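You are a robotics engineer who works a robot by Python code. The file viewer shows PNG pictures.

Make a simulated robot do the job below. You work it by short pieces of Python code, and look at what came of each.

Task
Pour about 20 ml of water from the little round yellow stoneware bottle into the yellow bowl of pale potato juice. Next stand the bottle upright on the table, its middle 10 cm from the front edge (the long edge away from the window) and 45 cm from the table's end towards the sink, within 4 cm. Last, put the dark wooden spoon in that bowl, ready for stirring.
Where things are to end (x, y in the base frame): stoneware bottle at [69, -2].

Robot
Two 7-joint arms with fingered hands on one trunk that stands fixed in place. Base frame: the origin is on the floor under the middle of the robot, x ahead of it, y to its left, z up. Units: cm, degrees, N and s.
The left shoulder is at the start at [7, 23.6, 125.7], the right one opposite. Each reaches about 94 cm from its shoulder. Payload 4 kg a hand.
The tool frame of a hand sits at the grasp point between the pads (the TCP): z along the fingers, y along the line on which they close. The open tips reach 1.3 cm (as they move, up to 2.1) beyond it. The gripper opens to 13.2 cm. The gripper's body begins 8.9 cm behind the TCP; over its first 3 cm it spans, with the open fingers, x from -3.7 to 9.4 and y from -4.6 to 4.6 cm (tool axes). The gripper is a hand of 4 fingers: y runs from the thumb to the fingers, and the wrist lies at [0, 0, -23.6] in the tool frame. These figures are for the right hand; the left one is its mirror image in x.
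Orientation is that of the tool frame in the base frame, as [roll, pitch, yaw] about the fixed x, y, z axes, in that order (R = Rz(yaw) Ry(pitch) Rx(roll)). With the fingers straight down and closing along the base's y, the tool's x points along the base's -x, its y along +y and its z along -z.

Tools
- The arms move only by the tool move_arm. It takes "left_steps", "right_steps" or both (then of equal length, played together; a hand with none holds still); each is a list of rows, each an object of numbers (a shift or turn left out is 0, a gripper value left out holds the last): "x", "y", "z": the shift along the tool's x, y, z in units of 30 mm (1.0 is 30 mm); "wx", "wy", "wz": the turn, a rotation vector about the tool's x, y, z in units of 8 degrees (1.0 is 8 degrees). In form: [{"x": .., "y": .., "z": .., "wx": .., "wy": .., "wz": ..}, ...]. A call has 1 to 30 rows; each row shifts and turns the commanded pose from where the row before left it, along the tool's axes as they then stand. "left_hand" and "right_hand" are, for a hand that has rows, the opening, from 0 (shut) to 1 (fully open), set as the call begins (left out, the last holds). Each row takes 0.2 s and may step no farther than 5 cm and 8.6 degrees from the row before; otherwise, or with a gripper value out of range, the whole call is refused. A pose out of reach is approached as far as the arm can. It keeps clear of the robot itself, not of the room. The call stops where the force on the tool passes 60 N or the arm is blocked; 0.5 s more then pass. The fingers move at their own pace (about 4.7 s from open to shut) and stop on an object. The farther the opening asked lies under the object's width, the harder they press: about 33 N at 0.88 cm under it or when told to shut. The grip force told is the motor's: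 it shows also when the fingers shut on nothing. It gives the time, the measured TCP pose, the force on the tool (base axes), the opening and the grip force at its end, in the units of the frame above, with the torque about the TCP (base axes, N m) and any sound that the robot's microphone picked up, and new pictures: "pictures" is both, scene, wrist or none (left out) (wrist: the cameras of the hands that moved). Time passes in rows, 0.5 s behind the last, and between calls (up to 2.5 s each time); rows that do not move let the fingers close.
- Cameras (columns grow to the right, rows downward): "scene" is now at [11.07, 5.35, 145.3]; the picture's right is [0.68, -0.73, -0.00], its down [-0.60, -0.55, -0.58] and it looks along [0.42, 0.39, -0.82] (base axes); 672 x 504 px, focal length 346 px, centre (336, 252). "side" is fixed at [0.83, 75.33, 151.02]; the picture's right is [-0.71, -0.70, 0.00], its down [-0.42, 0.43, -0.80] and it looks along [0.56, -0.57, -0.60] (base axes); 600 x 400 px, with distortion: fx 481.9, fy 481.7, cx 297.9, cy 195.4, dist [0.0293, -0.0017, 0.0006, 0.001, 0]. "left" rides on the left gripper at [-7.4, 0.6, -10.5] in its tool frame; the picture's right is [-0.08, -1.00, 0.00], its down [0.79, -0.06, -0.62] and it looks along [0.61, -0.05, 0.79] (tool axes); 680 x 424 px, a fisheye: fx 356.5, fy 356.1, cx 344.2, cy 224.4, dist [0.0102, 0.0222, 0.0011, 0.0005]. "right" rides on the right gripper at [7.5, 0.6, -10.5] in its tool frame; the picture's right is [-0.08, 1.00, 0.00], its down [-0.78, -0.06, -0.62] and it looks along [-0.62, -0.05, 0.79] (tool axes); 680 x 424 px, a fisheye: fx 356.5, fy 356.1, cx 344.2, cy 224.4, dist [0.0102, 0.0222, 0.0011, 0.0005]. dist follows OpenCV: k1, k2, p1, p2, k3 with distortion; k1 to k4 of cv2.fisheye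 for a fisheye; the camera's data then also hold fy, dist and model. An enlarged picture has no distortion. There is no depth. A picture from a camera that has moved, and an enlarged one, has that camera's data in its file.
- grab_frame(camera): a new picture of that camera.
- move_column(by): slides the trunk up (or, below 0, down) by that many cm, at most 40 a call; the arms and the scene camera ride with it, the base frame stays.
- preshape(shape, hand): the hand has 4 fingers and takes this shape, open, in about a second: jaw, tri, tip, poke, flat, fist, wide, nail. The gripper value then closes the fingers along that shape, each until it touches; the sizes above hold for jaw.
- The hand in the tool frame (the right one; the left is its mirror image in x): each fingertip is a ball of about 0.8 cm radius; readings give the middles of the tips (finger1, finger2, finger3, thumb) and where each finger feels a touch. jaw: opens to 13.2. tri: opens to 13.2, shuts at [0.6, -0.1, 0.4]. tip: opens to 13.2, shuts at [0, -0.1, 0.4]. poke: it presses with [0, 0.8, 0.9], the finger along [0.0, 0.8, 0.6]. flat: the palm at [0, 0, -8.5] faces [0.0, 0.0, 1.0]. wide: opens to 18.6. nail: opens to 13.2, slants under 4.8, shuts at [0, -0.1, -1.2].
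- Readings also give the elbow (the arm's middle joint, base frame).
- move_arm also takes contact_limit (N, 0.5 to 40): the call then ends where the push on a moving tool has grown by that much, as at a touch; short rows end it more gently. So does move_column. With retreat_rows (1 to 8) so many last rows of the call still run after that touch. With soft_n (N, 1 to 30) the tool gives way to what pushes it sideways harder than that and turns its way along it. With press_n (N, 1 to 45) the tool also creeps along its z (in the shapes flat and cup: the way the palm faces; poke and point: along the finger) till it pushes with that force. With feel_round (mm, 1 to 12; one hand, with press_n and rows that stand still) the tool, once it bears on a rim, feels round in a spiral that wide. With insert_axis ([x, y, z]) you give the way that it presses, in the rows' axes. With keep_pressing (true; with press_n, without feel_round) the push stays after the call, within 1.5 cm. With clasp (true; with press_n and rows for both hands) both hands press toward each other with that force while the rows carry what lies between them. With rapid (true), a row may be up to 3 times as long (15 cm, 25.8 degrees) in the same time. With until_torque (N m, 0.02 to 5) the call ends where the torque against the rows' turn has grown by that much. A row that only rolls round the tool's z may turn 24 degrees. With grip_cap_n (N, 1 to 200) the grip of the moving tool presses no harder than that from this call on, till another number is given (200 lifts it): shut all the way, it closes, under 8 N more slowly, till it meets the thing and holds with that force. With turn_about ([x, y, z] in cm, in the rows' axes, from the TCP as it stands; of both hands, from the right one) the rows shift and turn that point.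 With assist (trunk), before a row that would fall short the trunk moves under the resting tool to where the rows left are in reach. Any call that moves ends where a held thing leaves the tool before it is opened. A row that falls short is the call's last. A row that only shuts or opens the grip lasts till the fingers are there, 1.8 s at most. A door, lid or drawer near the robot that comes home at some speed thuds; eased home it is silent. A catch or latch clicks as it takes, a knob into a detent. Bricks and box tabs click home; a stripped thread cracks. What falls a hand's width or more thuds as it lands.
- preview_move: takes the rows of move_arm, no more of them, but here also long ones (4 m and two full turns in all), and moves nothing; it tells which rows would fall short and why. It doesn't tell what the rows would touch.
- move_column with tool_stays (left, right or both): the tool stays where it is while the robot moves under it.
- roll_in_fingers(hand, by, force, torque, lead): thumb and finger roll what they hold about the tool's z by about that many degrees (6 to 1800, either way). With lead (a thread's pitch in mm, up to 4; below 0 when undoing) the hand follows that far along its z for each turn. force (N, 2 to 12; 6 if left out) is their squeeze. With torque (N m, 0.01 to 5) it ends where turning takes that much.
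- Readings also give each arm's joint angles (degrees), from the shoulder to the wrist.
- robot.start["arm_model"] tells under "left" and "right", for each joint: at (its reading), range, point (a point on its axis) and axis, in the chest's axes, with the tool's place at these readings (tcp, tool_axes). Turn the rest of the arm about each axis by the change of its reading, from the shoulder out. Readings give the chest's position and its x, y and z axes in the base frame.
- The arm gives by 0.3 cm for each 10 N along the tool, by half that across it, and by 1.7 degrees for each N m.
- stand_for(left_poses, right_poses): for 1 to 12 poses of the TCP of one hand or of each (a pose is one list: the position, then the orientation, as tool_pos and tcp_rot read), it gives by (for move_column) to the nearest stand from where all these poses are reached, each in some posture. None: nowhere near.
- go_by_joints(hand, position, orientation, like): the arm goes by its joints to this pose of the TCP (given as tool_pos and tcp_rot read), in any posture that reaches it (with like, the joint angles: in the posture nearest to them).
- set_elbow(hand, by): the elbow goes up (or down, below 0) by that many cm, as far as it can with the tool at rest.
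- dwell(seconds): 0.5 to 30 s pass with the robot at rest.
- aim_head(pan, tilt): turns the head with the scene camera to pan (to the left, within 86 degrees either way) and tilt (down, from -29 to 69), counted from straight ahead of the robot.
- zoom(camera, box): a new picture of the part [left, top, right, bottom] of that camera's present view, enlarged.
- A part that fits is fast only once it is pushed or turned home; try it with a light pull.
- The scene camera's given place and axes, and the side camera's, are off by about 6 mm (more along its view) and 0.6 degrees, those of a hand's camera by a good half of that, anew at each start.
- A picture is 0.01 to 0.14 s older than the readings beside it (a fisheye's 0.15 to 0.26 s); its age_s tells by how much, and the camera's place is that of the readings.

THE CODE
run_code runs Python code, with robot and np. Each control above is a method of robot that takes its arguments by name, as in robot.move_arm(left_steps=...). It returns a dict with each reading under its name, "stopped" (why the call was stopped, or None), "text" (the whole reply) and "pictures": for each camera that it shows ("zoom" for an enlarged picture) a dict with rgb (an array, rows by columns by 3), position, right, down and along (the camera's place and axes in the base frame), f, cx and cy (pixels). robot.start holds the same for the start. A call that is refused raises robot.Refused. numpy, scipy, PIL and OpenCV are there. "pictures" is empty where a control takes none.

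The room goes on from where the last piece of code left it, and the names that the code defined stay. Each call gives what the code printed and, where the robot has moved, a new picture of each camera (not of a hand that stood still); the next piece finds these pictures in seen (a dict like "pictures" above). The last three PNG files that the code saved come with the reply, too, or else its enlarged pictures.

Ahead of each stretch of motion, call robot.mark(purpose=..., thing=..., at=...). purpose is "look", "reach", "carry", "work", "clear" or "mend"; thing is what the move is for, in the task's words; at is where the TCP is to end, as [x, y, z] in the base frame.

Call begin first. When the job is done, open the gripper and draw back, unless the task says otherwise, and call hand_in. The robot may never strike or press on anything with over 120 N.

Request:
begin()

```text
The code runs in /workdir/runs/start0.
time: 0.0
left_tool_pos: [49.5, 45.42, 124.87]
left_tcp_rot: [-179.8, 0.3, -180.0]
left_ft_force: [0.0, -1.2, 0.0]
left_wrist_torque: [-0.01, 0.01, 0.02]
left_grip_width: 13.18
left_finger_force: 0.0
left_shape: jaw
left_fingertips: [[-2.26, 7.37, 0.53], [-0.01, 7.46, 0.46], [2.31, 7.37, 0.52], [0.03, -7.62, 0.39]]
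left_joint angles: [-18.8, 146.4, 16.6, 82.8, -83.8, 53.2, -165.5]
left_elbow: [19.36, 42.1, 152.88]
right_tool_pos: [55.37, -7.7, 117.08]
right_tcp_rot: [-179.8, 0.0, -180.0]
right_ft_force: [-0.7, 0.3, 1.0]
right_wrist_torque: [0.0, -0.01, 0.0]
right_grip_width: 13.18
right_finger_force: 0.1
right_shape: jaw
right_fingertips: [[2.28, 7.34, 0.58], [-0.06, 7.38, 0.51], [-2.3, 7.38, 0.52], [-0.06, -7.48, 0.41]]
right_joint angles: [130.4, 13.0, -113.2, 82.5, -83.7, 40.2, 63.6]
right_elbow: [34.39, -28.62, 147.14]
trunk travel left (down, up): [-73.7, 20.3]
chest position: [0.44, 0.03, 125.79]
chest axes: [[1.0, 0.0004, -0.0035], [-0.0004, 1.0, -0.0012], [0.0035, 0.0012, 1.0]]
head pan, tilt: [42.9, 54.5]
at 0 s; pictures: scene, right, left, side
```

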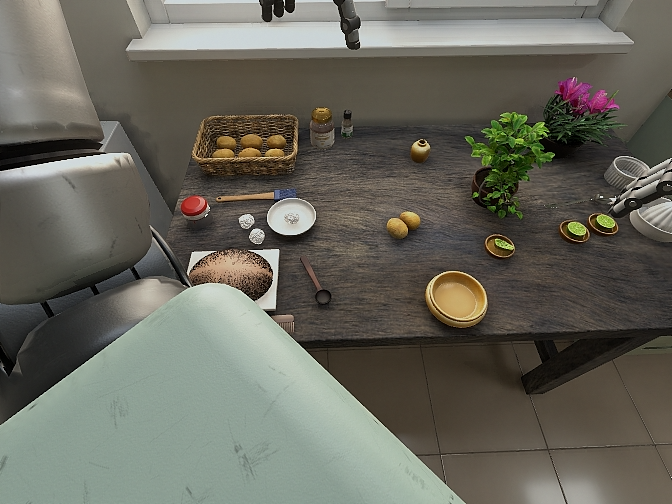

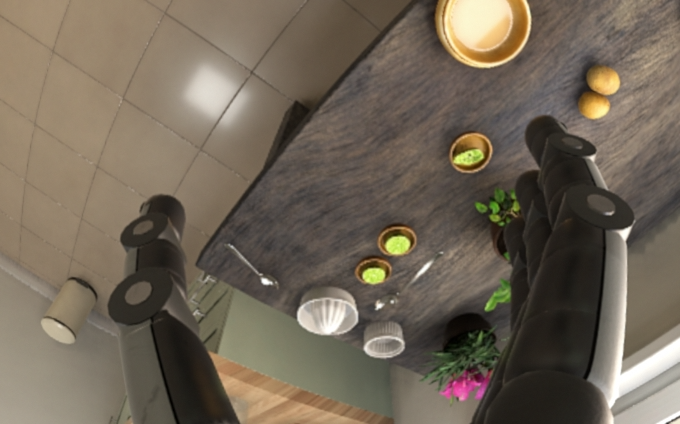

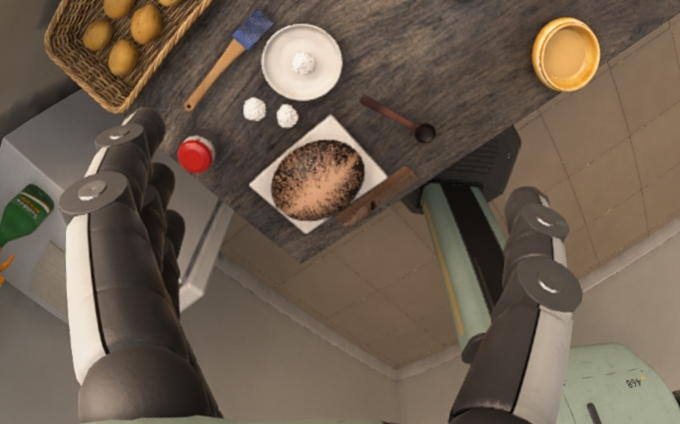

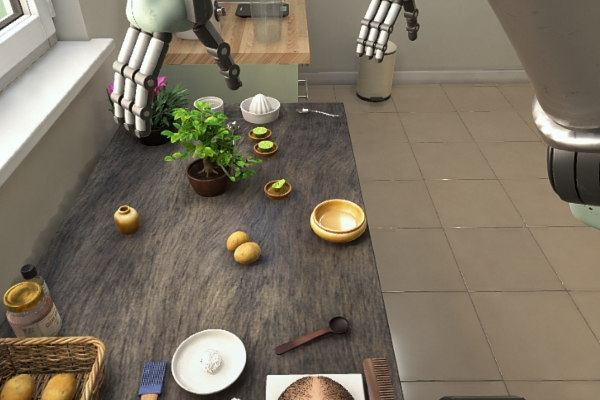

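```python
import json
for k,v in robot.start.items():
    if k not in('pictures','text'): print(k, v)
for k,p in robot.start['pictures'].items():
    print(k,{a:b for a,b in p.items() if a!='rgb'})
z1=robot.zoom(camera='scene',box=[390,125,450,175])
z2=robot.zoom(camera='side',box=[95,195,160,245])
z3=robot.zoom(camera='side',box=[295,185,385,255])
for z in (z1,z2,z3):
    print({a:b for a,b in z['pictures']['zoom'].items() if a!='rgb'}, z['pictures']['zoom']['rgb'].shape)
```

```text
stopped None
time 0.0
left_tool_pos [49.5, 45.42, 124.87]
left_tcp_rot [-179.8, 0.3, -180.0]
left_ft_force [0.0, -1.2, 0.0]
left_wrist_torque [-0.01, 0.01, 0.02]
left_grip_width 13.18
left_finger_force 0.0
left_shape jaw
left_fingertips [[-2.26, 7.37, 0.53], [-0.01, 7.46, 0.46], [2.31, 7.37, 0.52], [0.03, -7.62, 0.39]]
left_joint angles [-18.8, 146.4, 16.6, 82.8, -83.8, 53.2, -165.5]
left_elbow [19.36, 42.1, 152.88]
right_tool_pos [55.37, -7.7, 117.08]
right_tcp_rot [-179.8, 0.0, -180.0]
right_ft_force [-0.7, 0.3, 1.0]
right_wrist_torque [0.0, -0.01, 0.0]
right_grip_width 13.18
right_finger_force 0.1
right_shape jaw
right_fingertips [[2.28, 7.34, 0.58], [-0.06, 7.38, 0.51], [-2.3, 7.38, 0.52], [-0.06, -7.48, 0.41]]
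right_joint angles [130.4, 13.0, -113.2, 82.5, -83.7, 40.2, 63.6]
right_elbow [34.39, -28.62, 147.14]
trunk travel left (down, up) [-73.7, 20.3]
chest position [0.44, 0.03, 125.79]
chest axes [[1.0, 0.0004, -0.0035], [-0.0004, 1.0, -0.0012], [0.0035, 0.0012, 1.0]]
head pan, tilt [42.9, 54.5]
arm_model {'left': {'at': [-18.76, 146.38, 16.57, 82.81, -83.82, 53.24, -165.49], 'range': [[-66.0, 170.0], [-23.0, 147.0], [-147.0, 147.0], [2.0, 144.0], [-84.0, 84.0], [-115.0, 115.0], [-172.0, 172.0]], 'point': [[6.56, 16.08, 0.07], [6.56, 23.4, 0.08], [9.33, 29.16, 8.31], [18.78, 41.86, 27.03], [46.81, 39.02, 28.0], [48.44, 45.11, 23.33], [48.49, 45.12, 17.83]], 'axis': [[0.0, -1.0, -0.0012], [0.948, 0.0004, -0.3183], [-0.265, -0.5528, -0.79], [0.1014, 0.7988, -0.593], [-0.1429, -0.5782, -0.8033], [-0.9679, 0.2513, -0.0087], [-0.0094, -0.0015, 1.0]], 'slides': [False, False, False, False, False, False, False], 'tcp': [48.66, 45.14, -0.31], 'tool_axes': [[-1.0, 0.0008, -0.0094], [0.0008, 1.0, 0.0015], [0.0094, 0.0015, -1.0]]}, 'right': {'at': [130.38, 13.0, -113.24, 82.51, -83.68, 40.23, 63.56], 'range': [[-66.0, 170.0], [-23.0, 147.0], [-147.0, 147.0], [2.0, 144.0], [-84.0, 84.0], [-115.0, 115.0], [-172.0, 172.0]], 'point': [[6.56, -16.38, 0.03], [6.56, -23.7, 0.02], [14.28, -26.05, 6.63], [33.57, -28.73, 21.52], [49.9, -5.75, 21.31], [54.47, -8.0, 15.34], [54.5, -8.0, 9.84]], 'axis': [[0.0, -1.0, -0.0012], [0.6506, 0.0009, -0.7595], [0.74, -0.2257, 0.6336], [-0.5303, 0.3836, 0.756], [0.6797, -0.3406, 0.6496], [0.4453, 0.8954, 0.0035], [0.006, 0.001, -1.0]], 'slides': [False, False, False, False, False, False, False], 'tcp': [54.61, -7.98, -8.29], 'tool_axes': [[-1.0, 0.0, -0.006], [0.0, 1.0, 0.001], [0.006, 0.001, -1.0]]}}
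scene {'position': array([ 11.07,   5.35, 145.3 ]), 'right': array([ 0.6804, -0.7328, -0.0015]), 'down': array([-0.5985, -0.5545, -0.5783]), 'along': array([ 0.4229,  0.3944, -0.8159]), 'f': 345.9, 'cx': 336.0, 'cy': 252.0, 'age_s': 0.043}
right {'position': array([ 47.93,  -7.15, 127.59]), 'right': array([ 0.0768,  0.997 , -0.0012]), 'down': array([ 0.7853, -0.0598,  0.6162]), 'along': array([ 0.6144, -0.0483, -0.7876]), 'f': 356.5, 'cx': 344.2, 'cy': 224.4, 'fy': 356.1, 'dist': array([0.0102, 0.0222, 0.0011, 0.0005]), 'model': 'fisheye', 'age_s': 0.225}
left {'position': array([ 56.84,  46.03, 135.3 ]), 'right': array([ 0.0779, -0.9969, -0.001 ]), 'down': array([-0.786 , -0.0621,  0.6151]), 'along': array([-0.6133, -0.0472, -0.7885]), 'f': 356.5, 'cx': 344.2, 'cy': 224.4, 'fy': 356.1, 'dist': array([0.0102, 0.0222, 0.0011, 0.0005]), 'model': 'fisheye', 'age_s': 0.228}
side {'position': array([  0.83,  75.33, 151.02]), 'right': array([-0.7147, -0.6994,  0.    ]), 'down': array([-0.418 ,  0.4272, -0.8017]), 'along': array([ 0.5607, -0.573 , -0.5977]), 'f': 481.9, 'cx': 297.9, 'cy': 195.4, 'fy': 481.7, 'dist': array([ 0.0293, -0.0017,  0.0006,  0.001 ,  0.    ]), 'model': 'radial', 'age_s': 0.031}
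{'position': array([ 11.07,   5.35, 145.3 ]), 'right': array([ 0.6804, -0.7328, -0.0015]), 'down': array([-0.5985, -0.5545, -0.5783]), 'along': array([ 0.4229,  0.3944, -0.8159]), 'f': 3486.7, 'cx': -510.7, 'cy': 1280.2, 'age_s': 0.043} (504, 672, 3)
{'position': array([  0.83,  75.33, 151.02]), 'right': array([-0.7147, -0.6994,  0.    ]), 'down': array([-0.418 ,  0.4272, -0.8017]), 'along': array([ 0.5607, -0.573 , -0.5977]), 'f': 3822.0, 'cx': 1647.4, 'cy': 3.2, 'age_s': 0.031} (396, 600, 3)
{'position': array([  0.83,  75.33, 151.02]), 'right': array([-0.7147, -0.6994,  0.    ]), 'down': array([-0.418 ,  0.4272, -0.8017]), 'along': array([ 0.5607, -0.573 , -0.5977]), 'f': 2724.8, 'cx': 62.2, 'cy': 58.5, 'age_s': 0.031} (396, 600, 3)
at 0 s; pictures: 002_zoom.png, 003_zoom.png, 004_zoom.png
```

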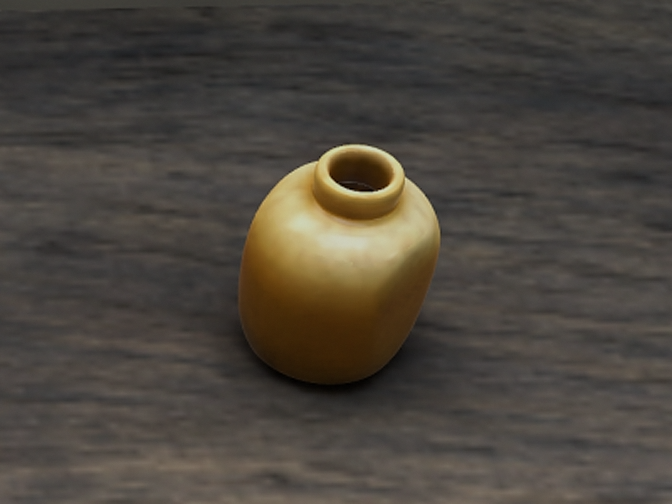

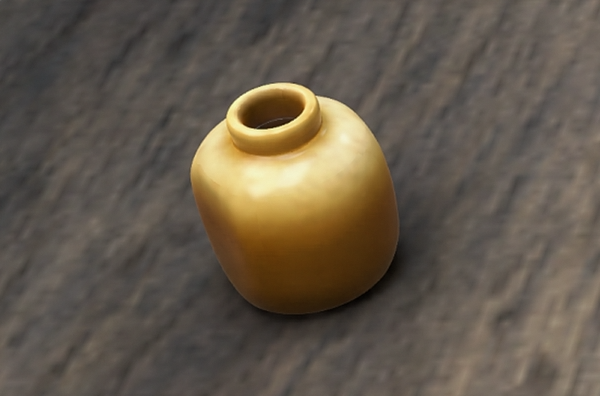

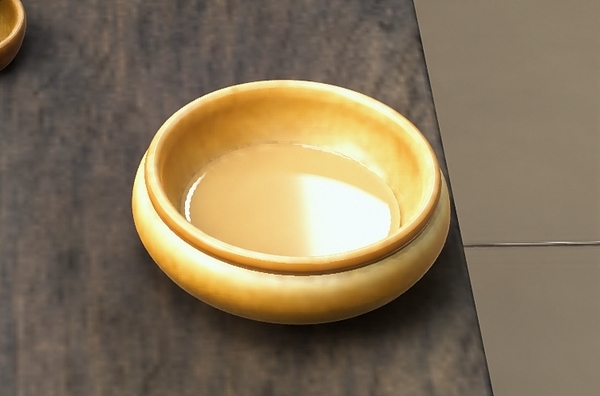

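```python
import cv2
from PIL import Image, ImageDraw
from scipy.spatial.transform import Rotation as Rot
from scipy.optimize import least_squares
np.set_printoptions(precision=2,suppress=True)
def ray(p,u,v):
    fy=p.get('fy',p['f'])
    K=np.array([[p['f'],0,p['cx']],[0,fy,p['cy']],[0,0,1.]])
    pt=np.array([[[u,v]]],float)
    m=p.get('model')
    if m=='fisheye': x,y=cv2.fisheye.undistortPoints(pt,K,np.array(p['dist'],float))[0,0]
    elif m=='radial': x,y=cv2.undistortPoints(pt,K,np.array(p['dist'],float))[0,0]
    else: x,y=(u-p['cx'])/p['f'],(v-p['cy'])/fy
    d=x*np.array(p['right'])+y*np.array(p['down'])+np.array(p['along'])
    return np.array(p['position'],float),d/np.linalg.norm(d)
def proj(p,P):
    P=np.atleast_2d(np.array(P,float))-np.array(p['position'])
    c=np.stack([P@np.array(p['right']),P@np.array(p['down']),P@np.array(p['along'])],1)
    fy=p.get('fy',p['f'])
    K=np.array([[p['f'],0,p['cx']],[0,fy,p['cy']],[0,0,1.]])
    m=p.get('model')
    if m=='fisheye': o=cv2.fisheye.projectPoints(c[None],np.zeros(3),np.zeros(3),K,np.array(p['dist'],float))[0][0]
    elif m=='radial': o=cv2.projectPoints(c,np.zeros(3),np.zeros(3),K,np.array(p['dist'],float))[0][:,0]
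    else: o=np.stack([c[:,0]/c[:,2]*p['f']+p['cx'],c[:,1]/c[:,2]*fy+p['cy']],1)
    return o
def tri(*obs):
    A=np.zeros((3,3));b=np.zeros(3);rs=[]
    for p,u,v in obs:
        o,d=ray(p,u,v);M=np.eye(3)-np.outer(d,d);A+=M;b+=M@o;rs.append((o,d))
    X=np.linalg.solve(A,b)
    return X,[round(float(np.linalg.norm(np.cross(X-o,d))),2) for o,d in rs]
def onz(p,u,v,z):
    o,d=ray(p,u,v);return o+d*(z-o[2])/d[2]
Z=lambda cam,box: robot.zoom(camera=cam,box=box)['pictures']['zoom']
S0=robot.start['pictures']
zb_sc=z1['pictures']['zoom'];zb_si=z2['pictures']['zoom'];zw_si=z3['pictures']['zoom']
print('mouth',tri((zb_sc,359,170),(zb_si,272,107)))
zw_sc=Z('scene',[410,262,505,335])
zs_sc=Z('scene',[275,248,355,312])
zs_si=Z('side',[265,300,365,368])
```

```text
mouth (array([86.16, 42.48, 85.09]), [0.31, 0.31])
at 0 s; pictures: 005_zoom.png, 006_zoom.png, 007_zoom.png
```

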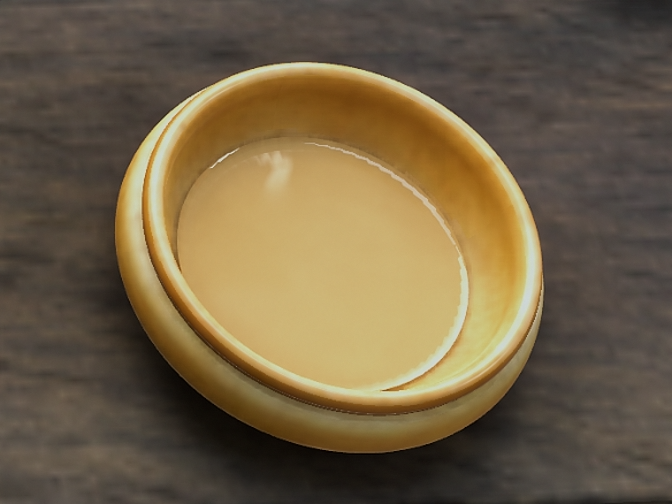

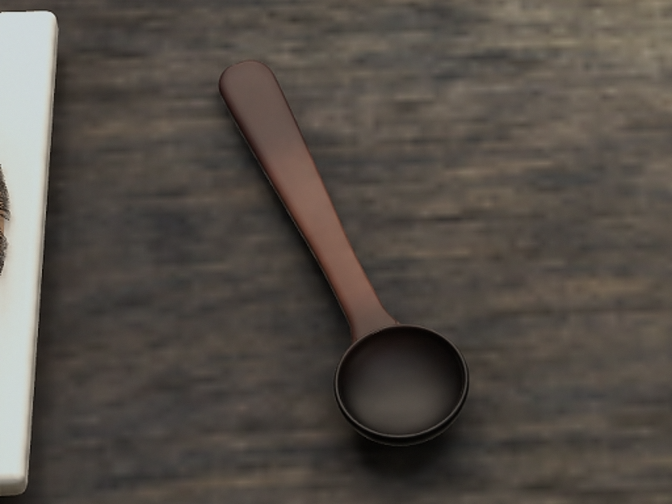

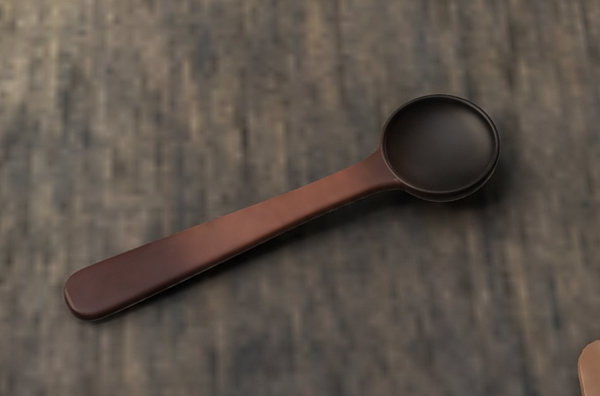

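```python
print('spoon bowl',tri((zs_sc,401,382),(zs_si,441,144)))
print('spoon end',tri((zs_sc,241,62),(zs_si,67,299)))
zs_l=Z('left',[345,75,455,160])
zw_l=Z('left',[505,5,630,100])
zw_r=Z('right',[420,0,545,85])
```

```text
spoon bowl (array([34.26, 30.64, 80.98]), [0.01, 0.01])
spoon end (array([39.05, 41.87, 79.78]), [0.0, 0.0])
at 0 s; pictures: 008_zoom.png, 009_zoom.png, 010_zoom.png
```

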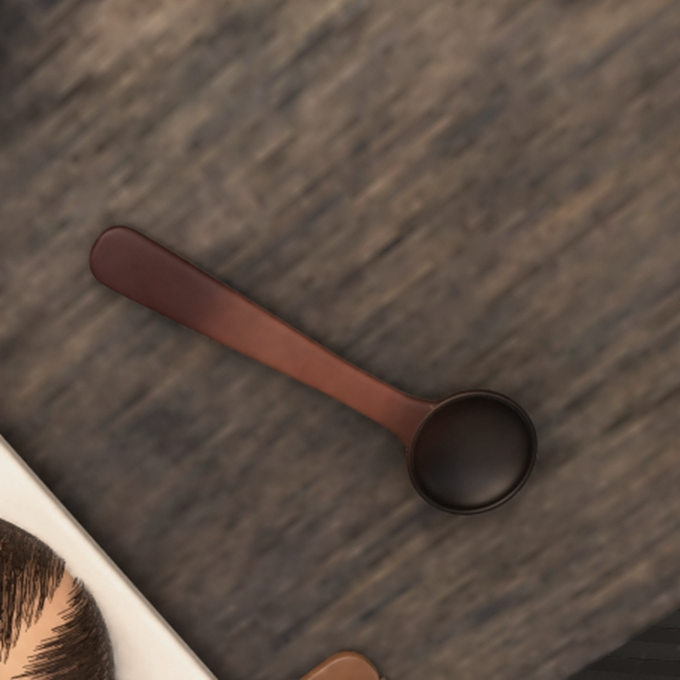

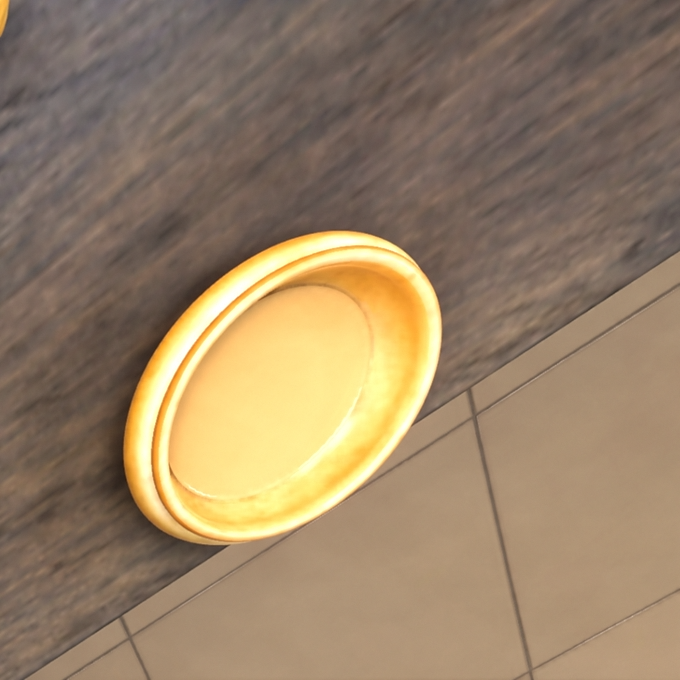

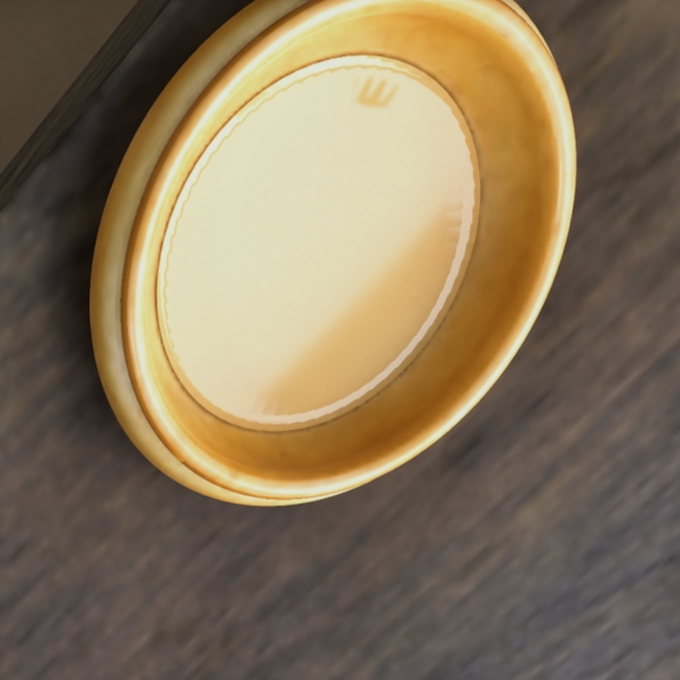

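```python
print('spoon bowl',tri((zs_sc,401,382),(zs_si,441,144),(zs_l,473,452)))
print('spoon end',tri((zs_sc,241,62),(zs_si,67,299),(zs_l,92,250)))
zl_sc=Z('scene',[470,165,672,300])
zl_si=Z('side',[185,80,365,205])
zl_r=Z('right',[185,120,505,370])
```

```text
spoon bowl (array([34.47, 30.63, 80.66]), [0.17, 0.18, 0.2])
spoon end (array([39.12, 41.94, 79.68]), [0.03, 0.12, 0.13])
at 0 s; pictures: 011_zoom.png, 012_zoom.png, 013_zoom.png
```

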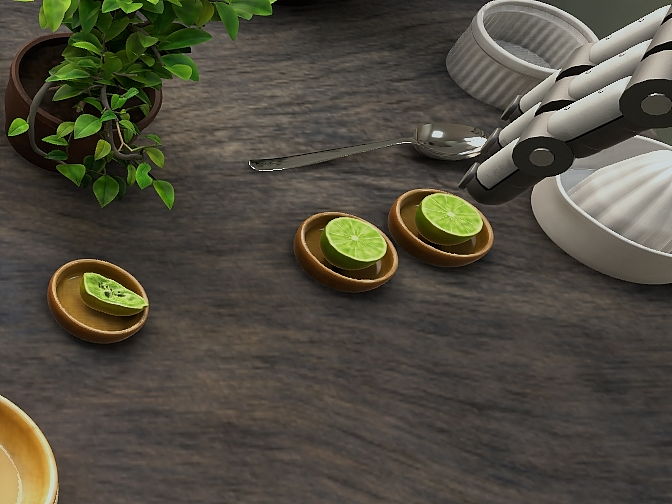

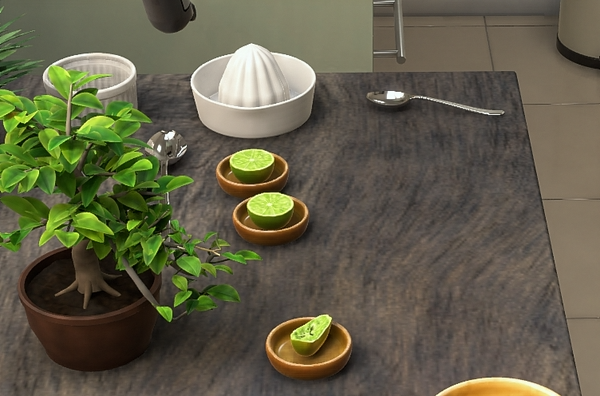

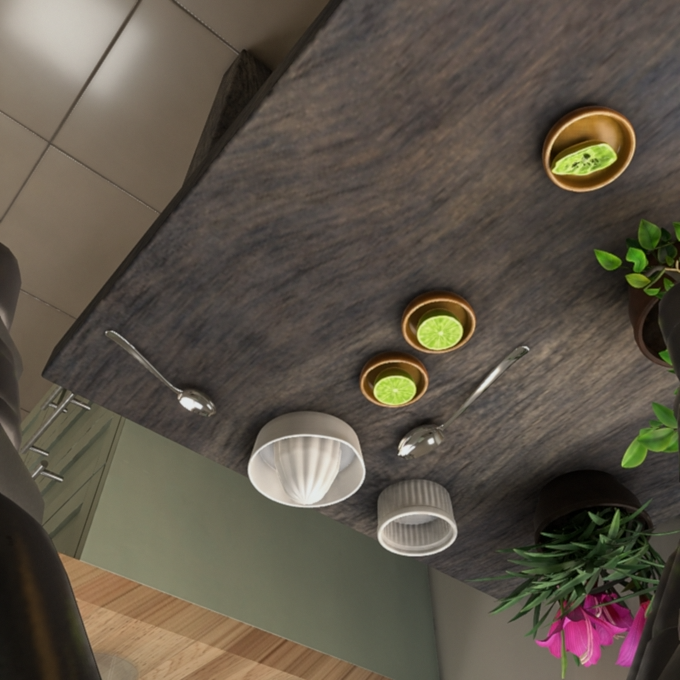

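```python
zm_sc=Z('scene',[165,175,345,345])
zm_si=Z('side',[120,290,420,400])
zm_l=Z('left',[165,0,445,270])
```

```text
at 0 s; pictures: 014_zoom.png, 015_zoom.png, 016_zoom.png
```

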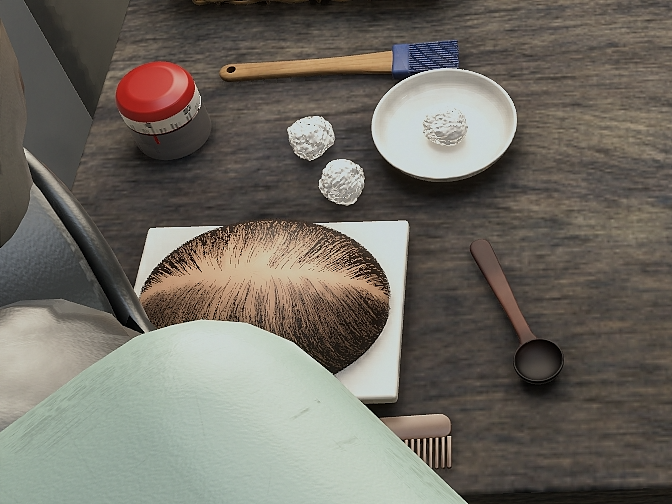

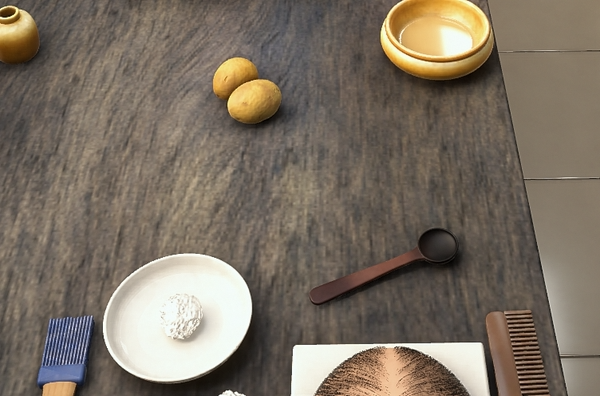

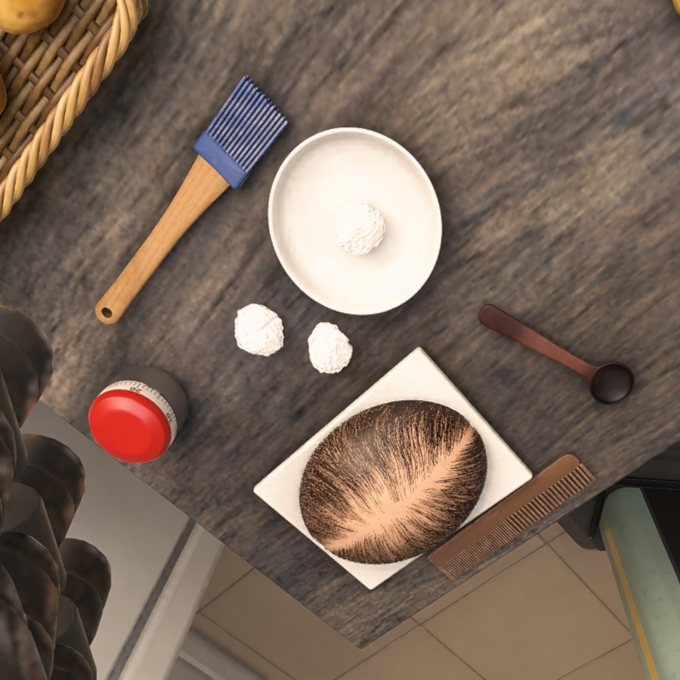

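```python
feats={
'sp_bowl':[('scene',zs_sc,401,382),('side',zs_si,441,144),('left',zs_l,473,452)],
'sp_end':[('scene',zs_sc,241,62),('side',zs_si,67,299),('left',zs_l,92,250)],
'mouth':[('scene',zb_sc,359,170),('side',zb_si,272,107)],
'lime1':[('scene',zl_sc,355,239),('side',zl_si,270,204),('right',zl_r,440,332)],
'lime2':[('scene',zl_sc,451,214),('side',zl_si,252,160),('right',zl_r,395,390)],
'dish':[('scene',zl_sc,98,297),('side',zl_si,309,341),('right',zl_r,589,149)],
'tsp_end':[('scene',zl_sc,249,165),('right',zl_r,529,347)],
'tsp2_end':[('side',zl_si,504,113),('right',zl_r,105,332)],
'corner':[('side',zl_si,515,71),('right',zl_r,42,375)],
'ball':[('scene',zm_sc,445,127),('side',zm_si,181,316),('left',zm_l,360,228)],
'ball1':[('scene',zm_sc,311,137),('left',zm_l,259,329)],
'ball2':[('scene',zm_sc,342,181),('left',zm_l,330,348)],
'hole':[('scene',zm_sc,231,70),('left',zm_l,107,313)],
'pl1':[('scene',zm_sc,408,221),('side',zm_si,293,345),('left',zm_l,419,347)],
'pl2':[('scene',zm_sc,396,399),('side',zm_si,481,343),('left',zm_l,532,475)],
'br1':[('scene',zm_sc,458,41),('side',zm_si,51,318),('left',zm_l,246,75)],
'pot1':[('scene',S0['scene'],397.5,228),('side',zm_si,254,101),('right',S0['right'],602.5,80)],
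}
rim={'scene':(zw_sc,[(300,68),(153,195),(370,397),(534,280),(450,118),(220,335),(205,98),(490,360)]),
'side':(zw_si,[(290,84),(152,165),(300,263),(436,185),(400,118),(200,236),(200,101),(400,238)]),
'left':(zw_l,[(355,254),(436,325),(240,536),(162,460),(230,318),(370,464)]),
'right':(zw_r,[(133,330),(290,487),(568,170),(230,70),(480,385)])}
cams=['scene','side','left','right']
def corr(p,c):
    q=dict(p);R=Rot.from_rotvec(np.radians(c[3:])).as_matrix()
    q['position']=np.array(p['position'])+c[:3]
    for k in('right','down','along'): q[k]=R@np.array(p[k])
    return q
names=list(feats)
X0=np.array([tri(*[o[1:] for o in feats[n]])[0] for n in names])
def res(x):
    C={c:x[6*i:6*i+6] for i,c in enumerate(cams)}
    r=[]
    for c in cams:
        s=1 if c in('scene','side') else .6
        r+=list(C[c][:3]/(0.4*s))+list(C[c][3:]/(0.4*s))
    B=x[24:28];X=x[28:].reshape(-1,3)
    for n,P in zip(names,X):
        for c,p,u,v in feats[n]:
            o,d=ray(corr(p,C[c]),u,v); r+=list(np.cross(P-o,d)/0.08)
    for c,(p,pts) in rim.items():
        for u,v in pts:
            P=onz(corr(p,C[c]),u,v,B[2]); r.append((np.linalg.norm(P[:2]-B[:2])-B[3])/0.12)
    return np.array(r)
sol=least_squares(res,np.r_[np.zeros(24),52,9,83,5.5,X0.ravel()])
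x=sol.x;CC={c:x[6*i:6*i+6] for i,c in enumerate(cams)}
print(sol.cost,CC);print('bowl',x[24:28])
cov=np.linalg.inv(sol.jac.T@sol.jac);sd=np.sqrt(np.diag(cov))
for n,P,P0,s in zip(names,x[28:].reshape(-1,3),X0,sd[28:].reshape(-1,3)): print(n,P,P0,s)
```

```text
17.193318869408586 {'scene': array([-0.37,  0.01,  0.59, -0.17, -0.36,  0.04]), 'side': array([ 0.21, -0.25, -0.24,  0.09, -0.1 , -0.01]), 'left': array([-0.14,  0.05,  0.1 , -0.07,  0.16,  0.09]), 'right': array([ 0.2 ,  0.03, -0.23,  0.02,  0.08, -0.22])}
bowl [52.45  9.88 83.85  5.49]
sp_bowl [34.47 30.69 81.03] [34.47 30.63 80.66] [0.21 0.21 0.32]
sp_end [39.09 41.96 80.14] [39.12 41.94 79.68] [0.21 0.22 0.33]
mouth [86.23 42.49 85.55] [86.16 42.48 85.09] [0.35 0.25 0.37]
lime1 [88.43 -1.22 82.21] [88.15 -1.1  82.09] [0.39 0.26 0.42]
lime2 [95.54 -5.46 82.22] [95.22 -5.31 82.1 ] [0.45 0.29 0.44]
dish [71.89  9.82 81.35] [71.61  9.91 81.25] [0.28 0.23 0.37]
tsp_end [92.73  7.49 80.23] [93.74  7.87 78.75] [0.56 0.26 0.55]
tsp2_end [ 88.22 -32.68  79.53] [ 88.11 -32.61  79.74] [0.59 0.55 0.63]
corner [ 93.43 -40.68  79.55] [ 93.3  -40.57  79.81] [0.74 0.72 0.73]
ball [44.63 51.23 81.56] [44.71 51.25 81.03] [0.22 0.23 0.33]
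ball1 [36.62 59.02 80.89] [36.69 59.23 80.2 ] [0.23 0.27 0.36]
ball2 [35.47 53.6  80.76] [35.52 53.77 80.1 ] [0.22 0.25 0.35]
hole [36.83 70.66 80.47] [36.92 70.99 79.73] [0.24 0.32 0.39]
pl1 [36.28 46.52 81.18] [36.31 46.52 80.71] [0.21 0.23 0.33]
pl2 [25.56 35.81 81.14] [25.54 35.78 80.76] [0.22 0.22 0.32]
br1 [52.86 58.58 80.59] [53.01 58.67 79.98] [0.23 0.25 0.36]
pot1 [59.7  30.36 81.59] [59.4  30.39 81.55] [0.24 0.21 0.34]
at 0 s; pictures: none, as the robot has not moved
```

```python
cs=lambda p:corr(p,CC['scene']); ci=lambda p:corr(p,CC['side']); cl=lambda p:corr(p,CC['left']); cr=lambda p:corr(p,CC['right'])
TZ=79.3
for uv in [(344,103),(368,225),(402,398)]: print(onz(ci(S0['side']),*uv,TZ))
print(onz(cl(zm_l),360,648,TZ),onz(cl(zm_l),679,442,TZ))
for uv in [(300,341),(670,329)]: print(onz(cs(S0['scene']),*uv,TZ))
# plan view
def plan(p,z,x0=0,x1=140,y0=-45,y1=95,s=6):
    xs=np.arange(x1,x0,-1/s);ys=np.arange(y1,y0,-1/s)
    XX,YY=np.meshgrid(xs,ys,indexing='ij')
    uv=proj(p,np.stack([XX.ravel(),YY.ravel(),np.full(XX.size,z)],1)).reshape(*XX.shape,2).astype(np.float32)
    im=cv2.remap(p['rgb'],uv[...,0],uv[...,1],cv2.INTER_LINEAR)
    im=np.ascontiguousarray(im)
    for gx in range(int(np.ceil(x0/10))*10,int(x1),10):
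        cv2.line(im,(0,int((x1-gx)*s)),(im.shape[1],int((x1-gx)*s)),(0,160,160),1);cv2.putText(im,str(gx),(2,int((x1-gx)*s)),0,.4,(255,255,0))
    for gy in range(int(np.ceil(y0/10))*10,int(y1),10):
        cv2.line(im,(int((y1-gy)*s),0),(int((y1-gy)*s),im.shape[0]),(0,160,160),1);cv2.putText(im,str(gy),(int((y1-gy)*s),12),0,.4,(255,255,0))
    return im
Image.fromarray(plan(cs(S0['scene']),TZ)).save('plan.png')
zb_sc2=Z('scene',[400,135,442,167]); zb_si2=Z('side',[100,202,152,237])
Image.fromarray(zb_sc2['rgb']).save('b1.png');Image.fromarray(zb_si2['rgb']).save('b2.png')
```

```text
[ 93.29 -40.98  79.3 ]
[48.79  3.55 79.3 ]
[19.02 33.46 79.3 ]
[ 1.06 51.16 79.3 ] [28.86 23.05 79.3 ]
[24.78 27.82 79.3 ]
[ 78.27 -25.76  79.3 ]
at 0 s; pictures: plan.png, b1.png, b2.png
```

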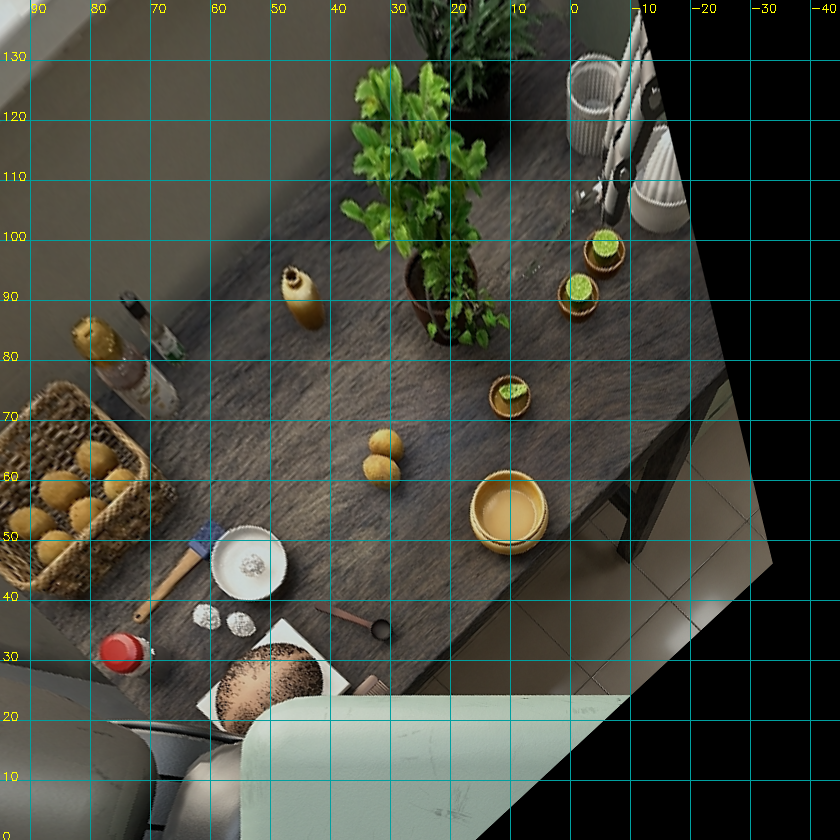

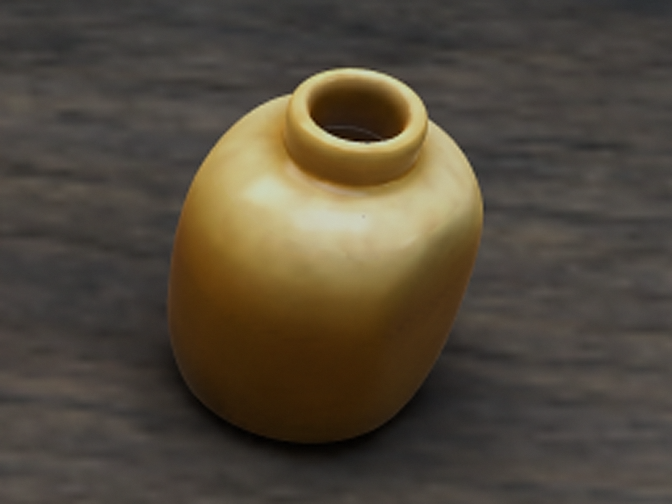

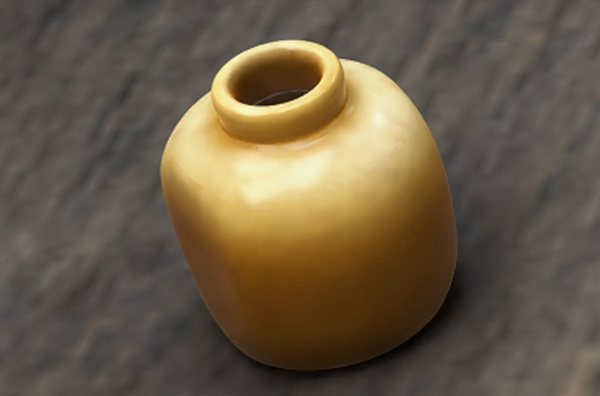

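```python
M,_=tri((cs(zb_sc2),358,109),(ci(zb_si2),276,76));print(M,_)
sil1=[(290,96),(255,107),(220,137),(190,182),(176,230),(169,290),(170,335),(182,375),(215,414),(260,436),(310,443),(360,436),(400,412),(430,375),(458,316),(477,255),(483,210),(474,172),(452,137),(430,120)]
sil2=[(210,92),(185,115),(165,150),(161,180),(170,220),(190,275),(215,322),(245,356),(300,370),(350,365),(400,343),(435,312),(453,275),(457,240),(451,190),(435,140),(410,100),(380,72),(345,58)]
# each silhouette ray: radial distance from axis as a function of z -> envelope
zs=np.arange(78.6,85.8,0.2)
for p,sil,muv in((cs(zb_sc2),sil1,(358,109)),(ci(zb_si2),sil2,(276,76))):
    m=onz(p,*muv,M[2])
    rr=np.array([[np.linalg.norm(onz(p,u,v,z)[:2]-m[:2]) for z in zs] for u,v in sil])
    h=len(sil)//2
    print(np.c_[zs,rr[:h].min(0),rr[h:].min(0)].T)
for uv in [(291,103),(427,115),(308,108),(410,113),(358,81),(358,142)]:
    print(np.linalg.norm(onz(cs(zb_sc2),*uv,M[2]-.1)[:2]-M[:2]))
n1=Z('scene',[415,137,429,147.5]);n2=Z('side',[115,202,133,214])
for n,f in((n1,'n1.png'),(n2,'n2.png')):
    Image.fromarray((255*(n['rgb']/255.)**0.55).astype(np.uint8)).save(f)
```

```text
[86.31 42.49 85.48] [0.02, 0.02]
[[78.6  78.8  79.   79.2  79.4  79.6  79.8  80.   80.2  80.4  80.6  80.8
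  81.   81.2  81.4  81.6  81.8  82.   82.2  82.4  82.6  82.8  83.   83.2
  83.4  83.6  83.8  84.   84.2  84.4  84.6  84.8  85.   85.2  85.4  85.6
  85.8 ]
 [ 0.69  0.92  1.15  1.4   1.64  1.88  2.11  2.23  2.35  2.39  2.46  2.54
   2.54  2.55  2.59  2.65  2.74  2.68  2.65  2.65  2.67  2.71  2.64  2.6
   2.59  2.51  2.4   2.32  2.17  1.95  1.74  1.55  1.39  1.27  1.21  1.21
   1.28]
 [ 0.82  1.    1.21  1.43  1.65  1.89  2.12  2.26  2.37  2.43  2.47  2.53
   2.61  2.69  2.65  2.63  2.64  2.67  2.73  2.79  2.72  2.68  2.67  2.68
   2.67  2.6   2.54  2.42  2.25  2.03  1.82  1.63  1.47  1.34  1.27  1.26
   1.31]]
[[78.6  78.8  79.   79.2  79.4  79.6  79.8  80.   80.2  80.4  80.6  80.8
  81.   81.2  81.4  81.6  81.8  82.   82.2  82.4  82.6  82.8  83.   83.2
  83.4  83.6  83.8  84.   84.2  84.4  84.6  84.8  85.   85.2  85.4  85.6
  85.8 ]
 [ 1.11  1.21  1.36  1.53  1.72  1.93  2.15  2.31  2.33  2.36  2.42  2.5
   2.57  2.53  2.52  2.54  2.58  2.65  2.71  2.64  2.6   2.58  2.6   2.64
   2.59  2.55  2.48  2.38  2.2   1.98  1.77  1.58  1.42  1.31  1.24  1.24
   1.3 ]
 [ 0.65  0.9   1.15  1.4   1.65  1.87  2.09  2.25  2.33  2.42  2.47  2.5
   2.55  2.63  2.64  2.61  2.6   2.61  2.66  2.7   2.62  2.57  2.54  2.55
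   2.5   2.4   2.33  2.28  2.16  2.02  1.81  1.63  1.48  1.37  1.31  1.31
   1.37]]
1.1558602644886775
1.2482580886631442
0.848706643437579
0.9574228968507318
0.9637024333642019
0.7671344838643736
at 0 s; pictures: n1.png, n2.png
```

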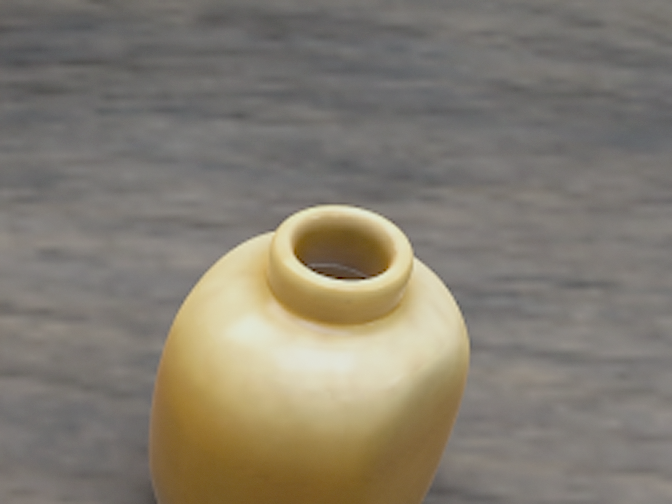

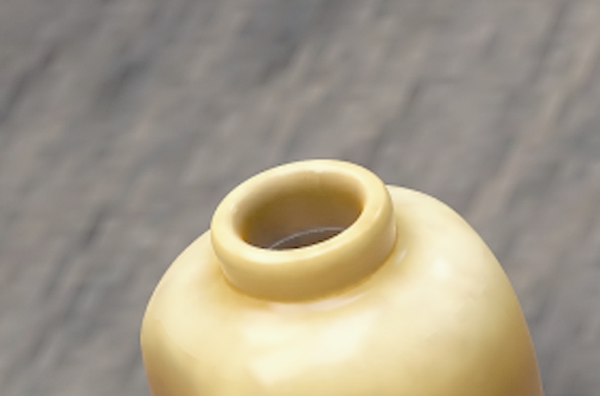

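```python
AM=robot.start['arm_model']
CH0=np.array(robot.start['chest position']);CA=np.array(robot.start['chest axes']).T
def fk(hand,q,ch=CH0):
    m=AM[hand];R=np.eye(3);t=np.zeros(3);pts=[]
    for i in range(7):
        a=np.array(m['axis'][i]);a=a/np.linalg.norm(a);p=np.array(m['point'][i])
        pts.append(R@p+t)
        Ri=Rot.from_rotvec(a*np.radians(q[i]-m['at'][i])).as_matrix()
        t=R@(p-Ri@p)+t;R=R@Ri
    P=R@np.array(m['tcp'])+t;RT=R@np.array(m['tool_axes']).T
    return ch+CA@P,CA@RT,np.array([ch+CA@p for p in pts])
def eul(R): return Rot.from_matrix(R).as_euler('xyz',degrees=True)
def mat(e): return Rot.from_euler('xyz',e,degrees=True).as_matrix()
def Rz(a): return Rot.from_euler('z',a,degrees=True).as_matrix()
def Ry(a): return Rot.from_euler('y',a,degrees=True).as_matrix()
def Rx(a): return Rot.from_euler('x',a,degrees=True).as_matrix()
def Rhand(az,pitch): return Rz(az)@Ry(90+pitch)
def ik(hand,P,R,q0,ch=CH0,w=0.002):
    rg=np.array(AM[hand]['range']);q0=np.clip(np.array(q0,float),rg[:,0]+.01,rg[:,1]-.01)
    def f(q):
        p,r,_=fk(hand,q,ch);return np.r_[p-P,Rot.from_matrix(r@R.T).as_rotvec()*30,w*(q-q0)]
    s=least_squares(f,q0,bounds=(rg[:,0],rg[:,1]),max_nfev=80)
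    return s.x,np.linalg.norm(s.fun[:6])
q0=robot.start['left_joint angles'];print(fk('left',q0))
qq=list(q0)
for e in (2,10,20,30,40,60,144):
    qq[3]=e;_,_,pts=fk('left',qq);print(e,np.linalg.norm(pts[5]-pts[1]))
B0=np.array([86.3,42.5,82.2])
for pitch in(15,25,35,45):
    print(pitch,robot.stand_for(left_poses=[list(B0)+list(eul(Rhand(13,pitch)))])['text'])
print(onz(ci(n2),310,229,84.6)-M,onz(ci(n2),310,229,84.3)-M,onz(cs(n1),332,263,84.6)-M)
for z in (84.8,84.6,84.4,84.2,84,83.6):
    print(z,np.array([np.linalg.norm((onz(ci(n2),*uv,z)-M)[:2]) for uv in[(269,248),(285,237),(310,230),(340,229)]]),np.array([np.linalg.norm((onz(cs(n1),*uv,z)-M)[:2]) for uv in[(308,264),(332,263),(352,267),(368,275)]]))
```

```text
(array([ 49.11,  45.18, 125.25]), array([[-1.  ,  0.  ,  0.01],
       [ 0.  ,  1.  ,  0.  ],
       [-0.01,  0.  , -1.  ]]), array([[  6.99,  16.11, 125.82],
       [  6.99,  23.43, 125.82],
       [  9.79,  29.2 , 134.03],
       [ 19.32,  41.92, 152.7 ],
       [ 47.35,  39.08, 153.57],
       [ 48.97,  45.16, 148.89],
       [ 49.  ,  45.17, 143.39]]))
2 64.18043062088073
10 64.38693353969826
20 64.21407979246375
30 63.563851135857306
40 62.44154871758293
60 58.82133859404748
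144 27.371812199297036
15 by: -30.0
25 by: -30.0
35 by: -30.0
45 by: -20.0
[ 0.58 -0.3  -0.88] [ 0.97 -0.45 -1.18] [ 0.62  0.42 -0.88]
84.8 [0.55 0.44 0.36 0.5 ] [0.59 0.47 0.52 0.63]
84.6 [0.69 0.67 0.63 0.66] [0.77 0.75 0.77 0.81]
84.4 [0.9  0.94 0.91 0.88] [1.   1.02 1.04 1.03]
84.2 [1.14 1.2  1.19 1.13] [1.25 1.3  1.31 1.27]
84 [1.39 1.48 1.47 1.39] [1.51 1.57 1.58 1.53]
83.6 [1.91 2.02 2.02 1.92] [2.04 2.13 2.13 2.05]
at 0 s; pictures: scene, side
```

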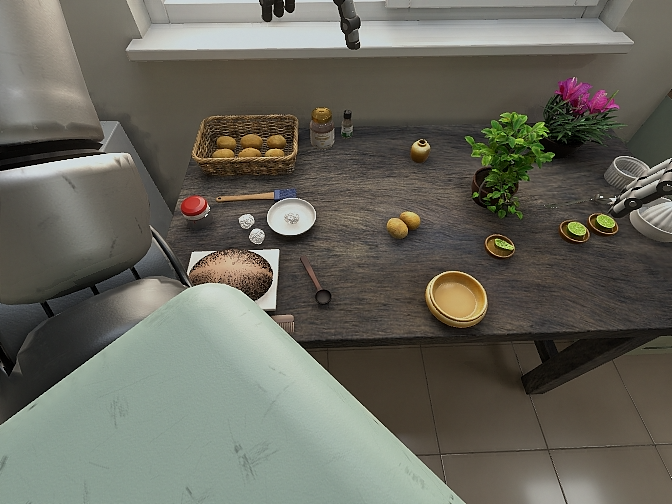

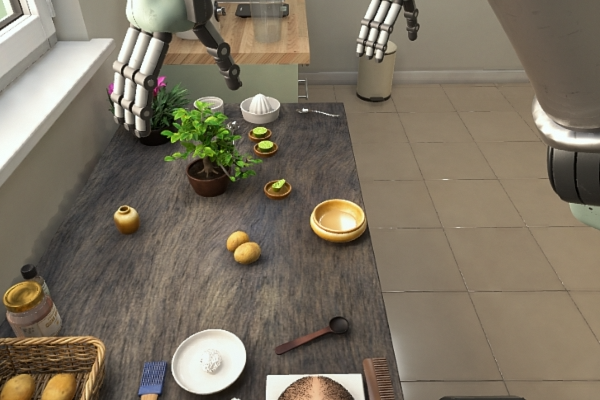

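```python
rng=np.random.default_rng(0)
RG=np.array(AM['left']['range'])
def sols(P,R,ch,n=14):
    out=[]
    for i in range(n):
        q,e=ik('left',P,R,rng.uniform(RG[:,0],RG[:,1]),ch)
        if e<0.1: out.append(q)
    return sorted(out,key=lambda q:-np.min(np.minimum(q-RG[:,0],RG[:,1]-q)))
ch=CH0+[0,0,-20]
def show(name,P,R,k=4):
    print(name)
    for q in sols(np.array(P,float),R,ch)[:k]: print('   ',q.round(0),'elbow',fk('left',q,ch)[2][3].round(0))
show('grasp',B0,Rhand(10,30),8)
for az in(-20,-45,-70):
    show(f'pour{az}',[51,12,87],Rhand(az,97))
    show(f'prepour{az}',[51,12,89],Rhand(az,55))
    show(f'place{az}',[69,-2,82.2],Rhand(az,30))
# held volume against tilt
zo=np.array([0,.15,.4,.8,1.4,2.2,3.2,4.0,4.5,4.8,5.05,5.25,6.1]);ro=np.array([1.6,1.85,2.12,2.35,2.52,2.6,2.65,2.58,2.4,2.15,1.7,1.15,1.2])
def vol(th,wall,lipr=0.9):
    g=np.arange(-2.7,2.7,.06);zz=np.arange(.03,6.1,.06);X,Y,ZZ=np.meshgrid(g,g,zz,indexing='ij')
    ri=np.minimum(np.interp(ZZ,zo,ro),np.interp(ZZ+wall*.6,zo,ro))-wall;ri=np.where(ZZ>4,np.maximum(ri,.85),ri);ri=np.where(ZZ>5.2,.85,ri)
    ins=(np.hypot(X,Y)<ri)&(ZZ>wall)
    V0=(ins&(ZZ<5.0)).sum()*.06**3
    return V0,np.array([V0-(ins&((ZZ-6.1)*np.cos(np.radians(t))-(X-lipr)*np.sin(np.radians(t))<0)).sum()*.06**3 for t in th])
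th=np.arange(30,91,5);print(th)
for w in(.15,.3,.5): print(w,vol(th,w))
```

```text
grasp
    [ 48.  32. -19.  66. -24. -44. 138.] elbow [31. 41. 88.]
    [  90.   46. -104.   66.  -22.  -22. -159.] elbow [ 33.  47. 105.]
    [ 98. -12. 121.  66.  24. -24. -43.] elbow [ 41.  19. 109.]
    [ 60.  43. -49.  65. -27. -35. 165.] elbow [31. 45. 94.]
    [  78.   47.  -83.   65.  -25.  -27. -172.] elbow [ 32.  47. 101.]
    [  78.   47.  -83.   65.  -25.  -27. -172.] elbow [ 32.  47. 101.]
    [109.  -2. 147.  66.  16. -18. -67.] elbow [ 41.  24. 114.]
pour-20
    [ 119.   22. -110.   95.  -84.   31. -132.] elbow [ 37.  33. 121.]
prepour-20
    [ 108.   46.  -88.  134.  -79.  -14. -111.] elbow [ 32.  46. 114.]
place-20
    [ 31.   8. -34. 105. -14. -67. 126.] elbow [27. 27. 77.]
    [ 29.   7. -32. 105. -12. -67. 122.] elbow [26. 26. 77.]
    [ 116.   11. -136.  104.  -22.  -40. -117.] elbow [ 39.  28. 119.]
    [ 19. -16. -20. 104.  20. -66.  67.] elbow [20. 13. 75.]
pour-45
prepour-45
    [ 139.   49. -132.  131.  -39.    2. -144.] elbow [ 25.  48. 123.]
    [ -26.  147.   24.  132.  -15.    4. -139.] elbow [ 22.  41. 131.]
    [  79.   52.  -55.  129.  -84.   -7. -152.] elbow [ 30.  49. 103.]
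    [ -26.  147.   24.  132.  -15.    4. -139.] elbow [ 22.  41. 131.]
place-45
    [ 42.  20. -32.  96. -54. -35. 150.] elbow [31. 34. 83.]
    [ 47.  25. -40.  97. -49. -32. 155.] elbow [32. 36. 85.]
    [ 32.  -3.  -3.  94. -68. -53. 128.] elbow [28. 21. 78.]
    [ 112.   24. -139.  100.    5.  -15. -154.] elbow [ 38.  36. 116.]
pour-70
prepour-70
    [ -31.  142.   24.  122.  -12.   23. -167.] elbow [ 24.  44. 129.]
    [ 143.   46. -144.  122.  -25.   22. -170.] elbow [ 24.  47. 125.]
    [ -29.  145.   20.  122.   -7.   23. -165.] elbow [ 24.  42. 130.]
    [ -40.  131.   42.  122.  -30.   21. -172.] elbow [ 25.  48. 123.]
place-70
    [ 60.  27. -50.  78. -57.   3. 142.] elbow [36. 37. 92.]
    [ 64.  30. -57.  79. -52.   6. 145.] elbow [36. 38. 93.]
    [ 50.  12. -17.  71. -78. -19. 127.] elbow [35. 30. 86.]
    [ 49.  10. -14.  71. -80. -21. 125.] elbow [35. 29. 86.]
[30 35 40 45 50 55 60 65 70 75 80 85 90]
0.15 (np.float64(80.55763199999998), array([-1.41,  0.08,  2.19,  4.76,  8.43, 12.76, 18.2 , 24.7 , 31.9 ,
       39.14, 46.24, 53.07, 58.93]))
0.3 (np.float64(68.32296), array([-1.36, -0.38,  1.24,  3.29,  6.35, 10.01, 14.7 , 20.43, 26.88,
       33.39, 39.76, 45.88, 51.1 ]))
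0.5 (np.float64(53.41528799999999), array([-1.37, -0.99,  0.01,  1.47,  3.79,  6.66, 10.43, 15.18, 20.65,
       26.2 , 31.63, 36.82, 41.19]))
at 0 s; pictures: none, as the robot has not moved
```

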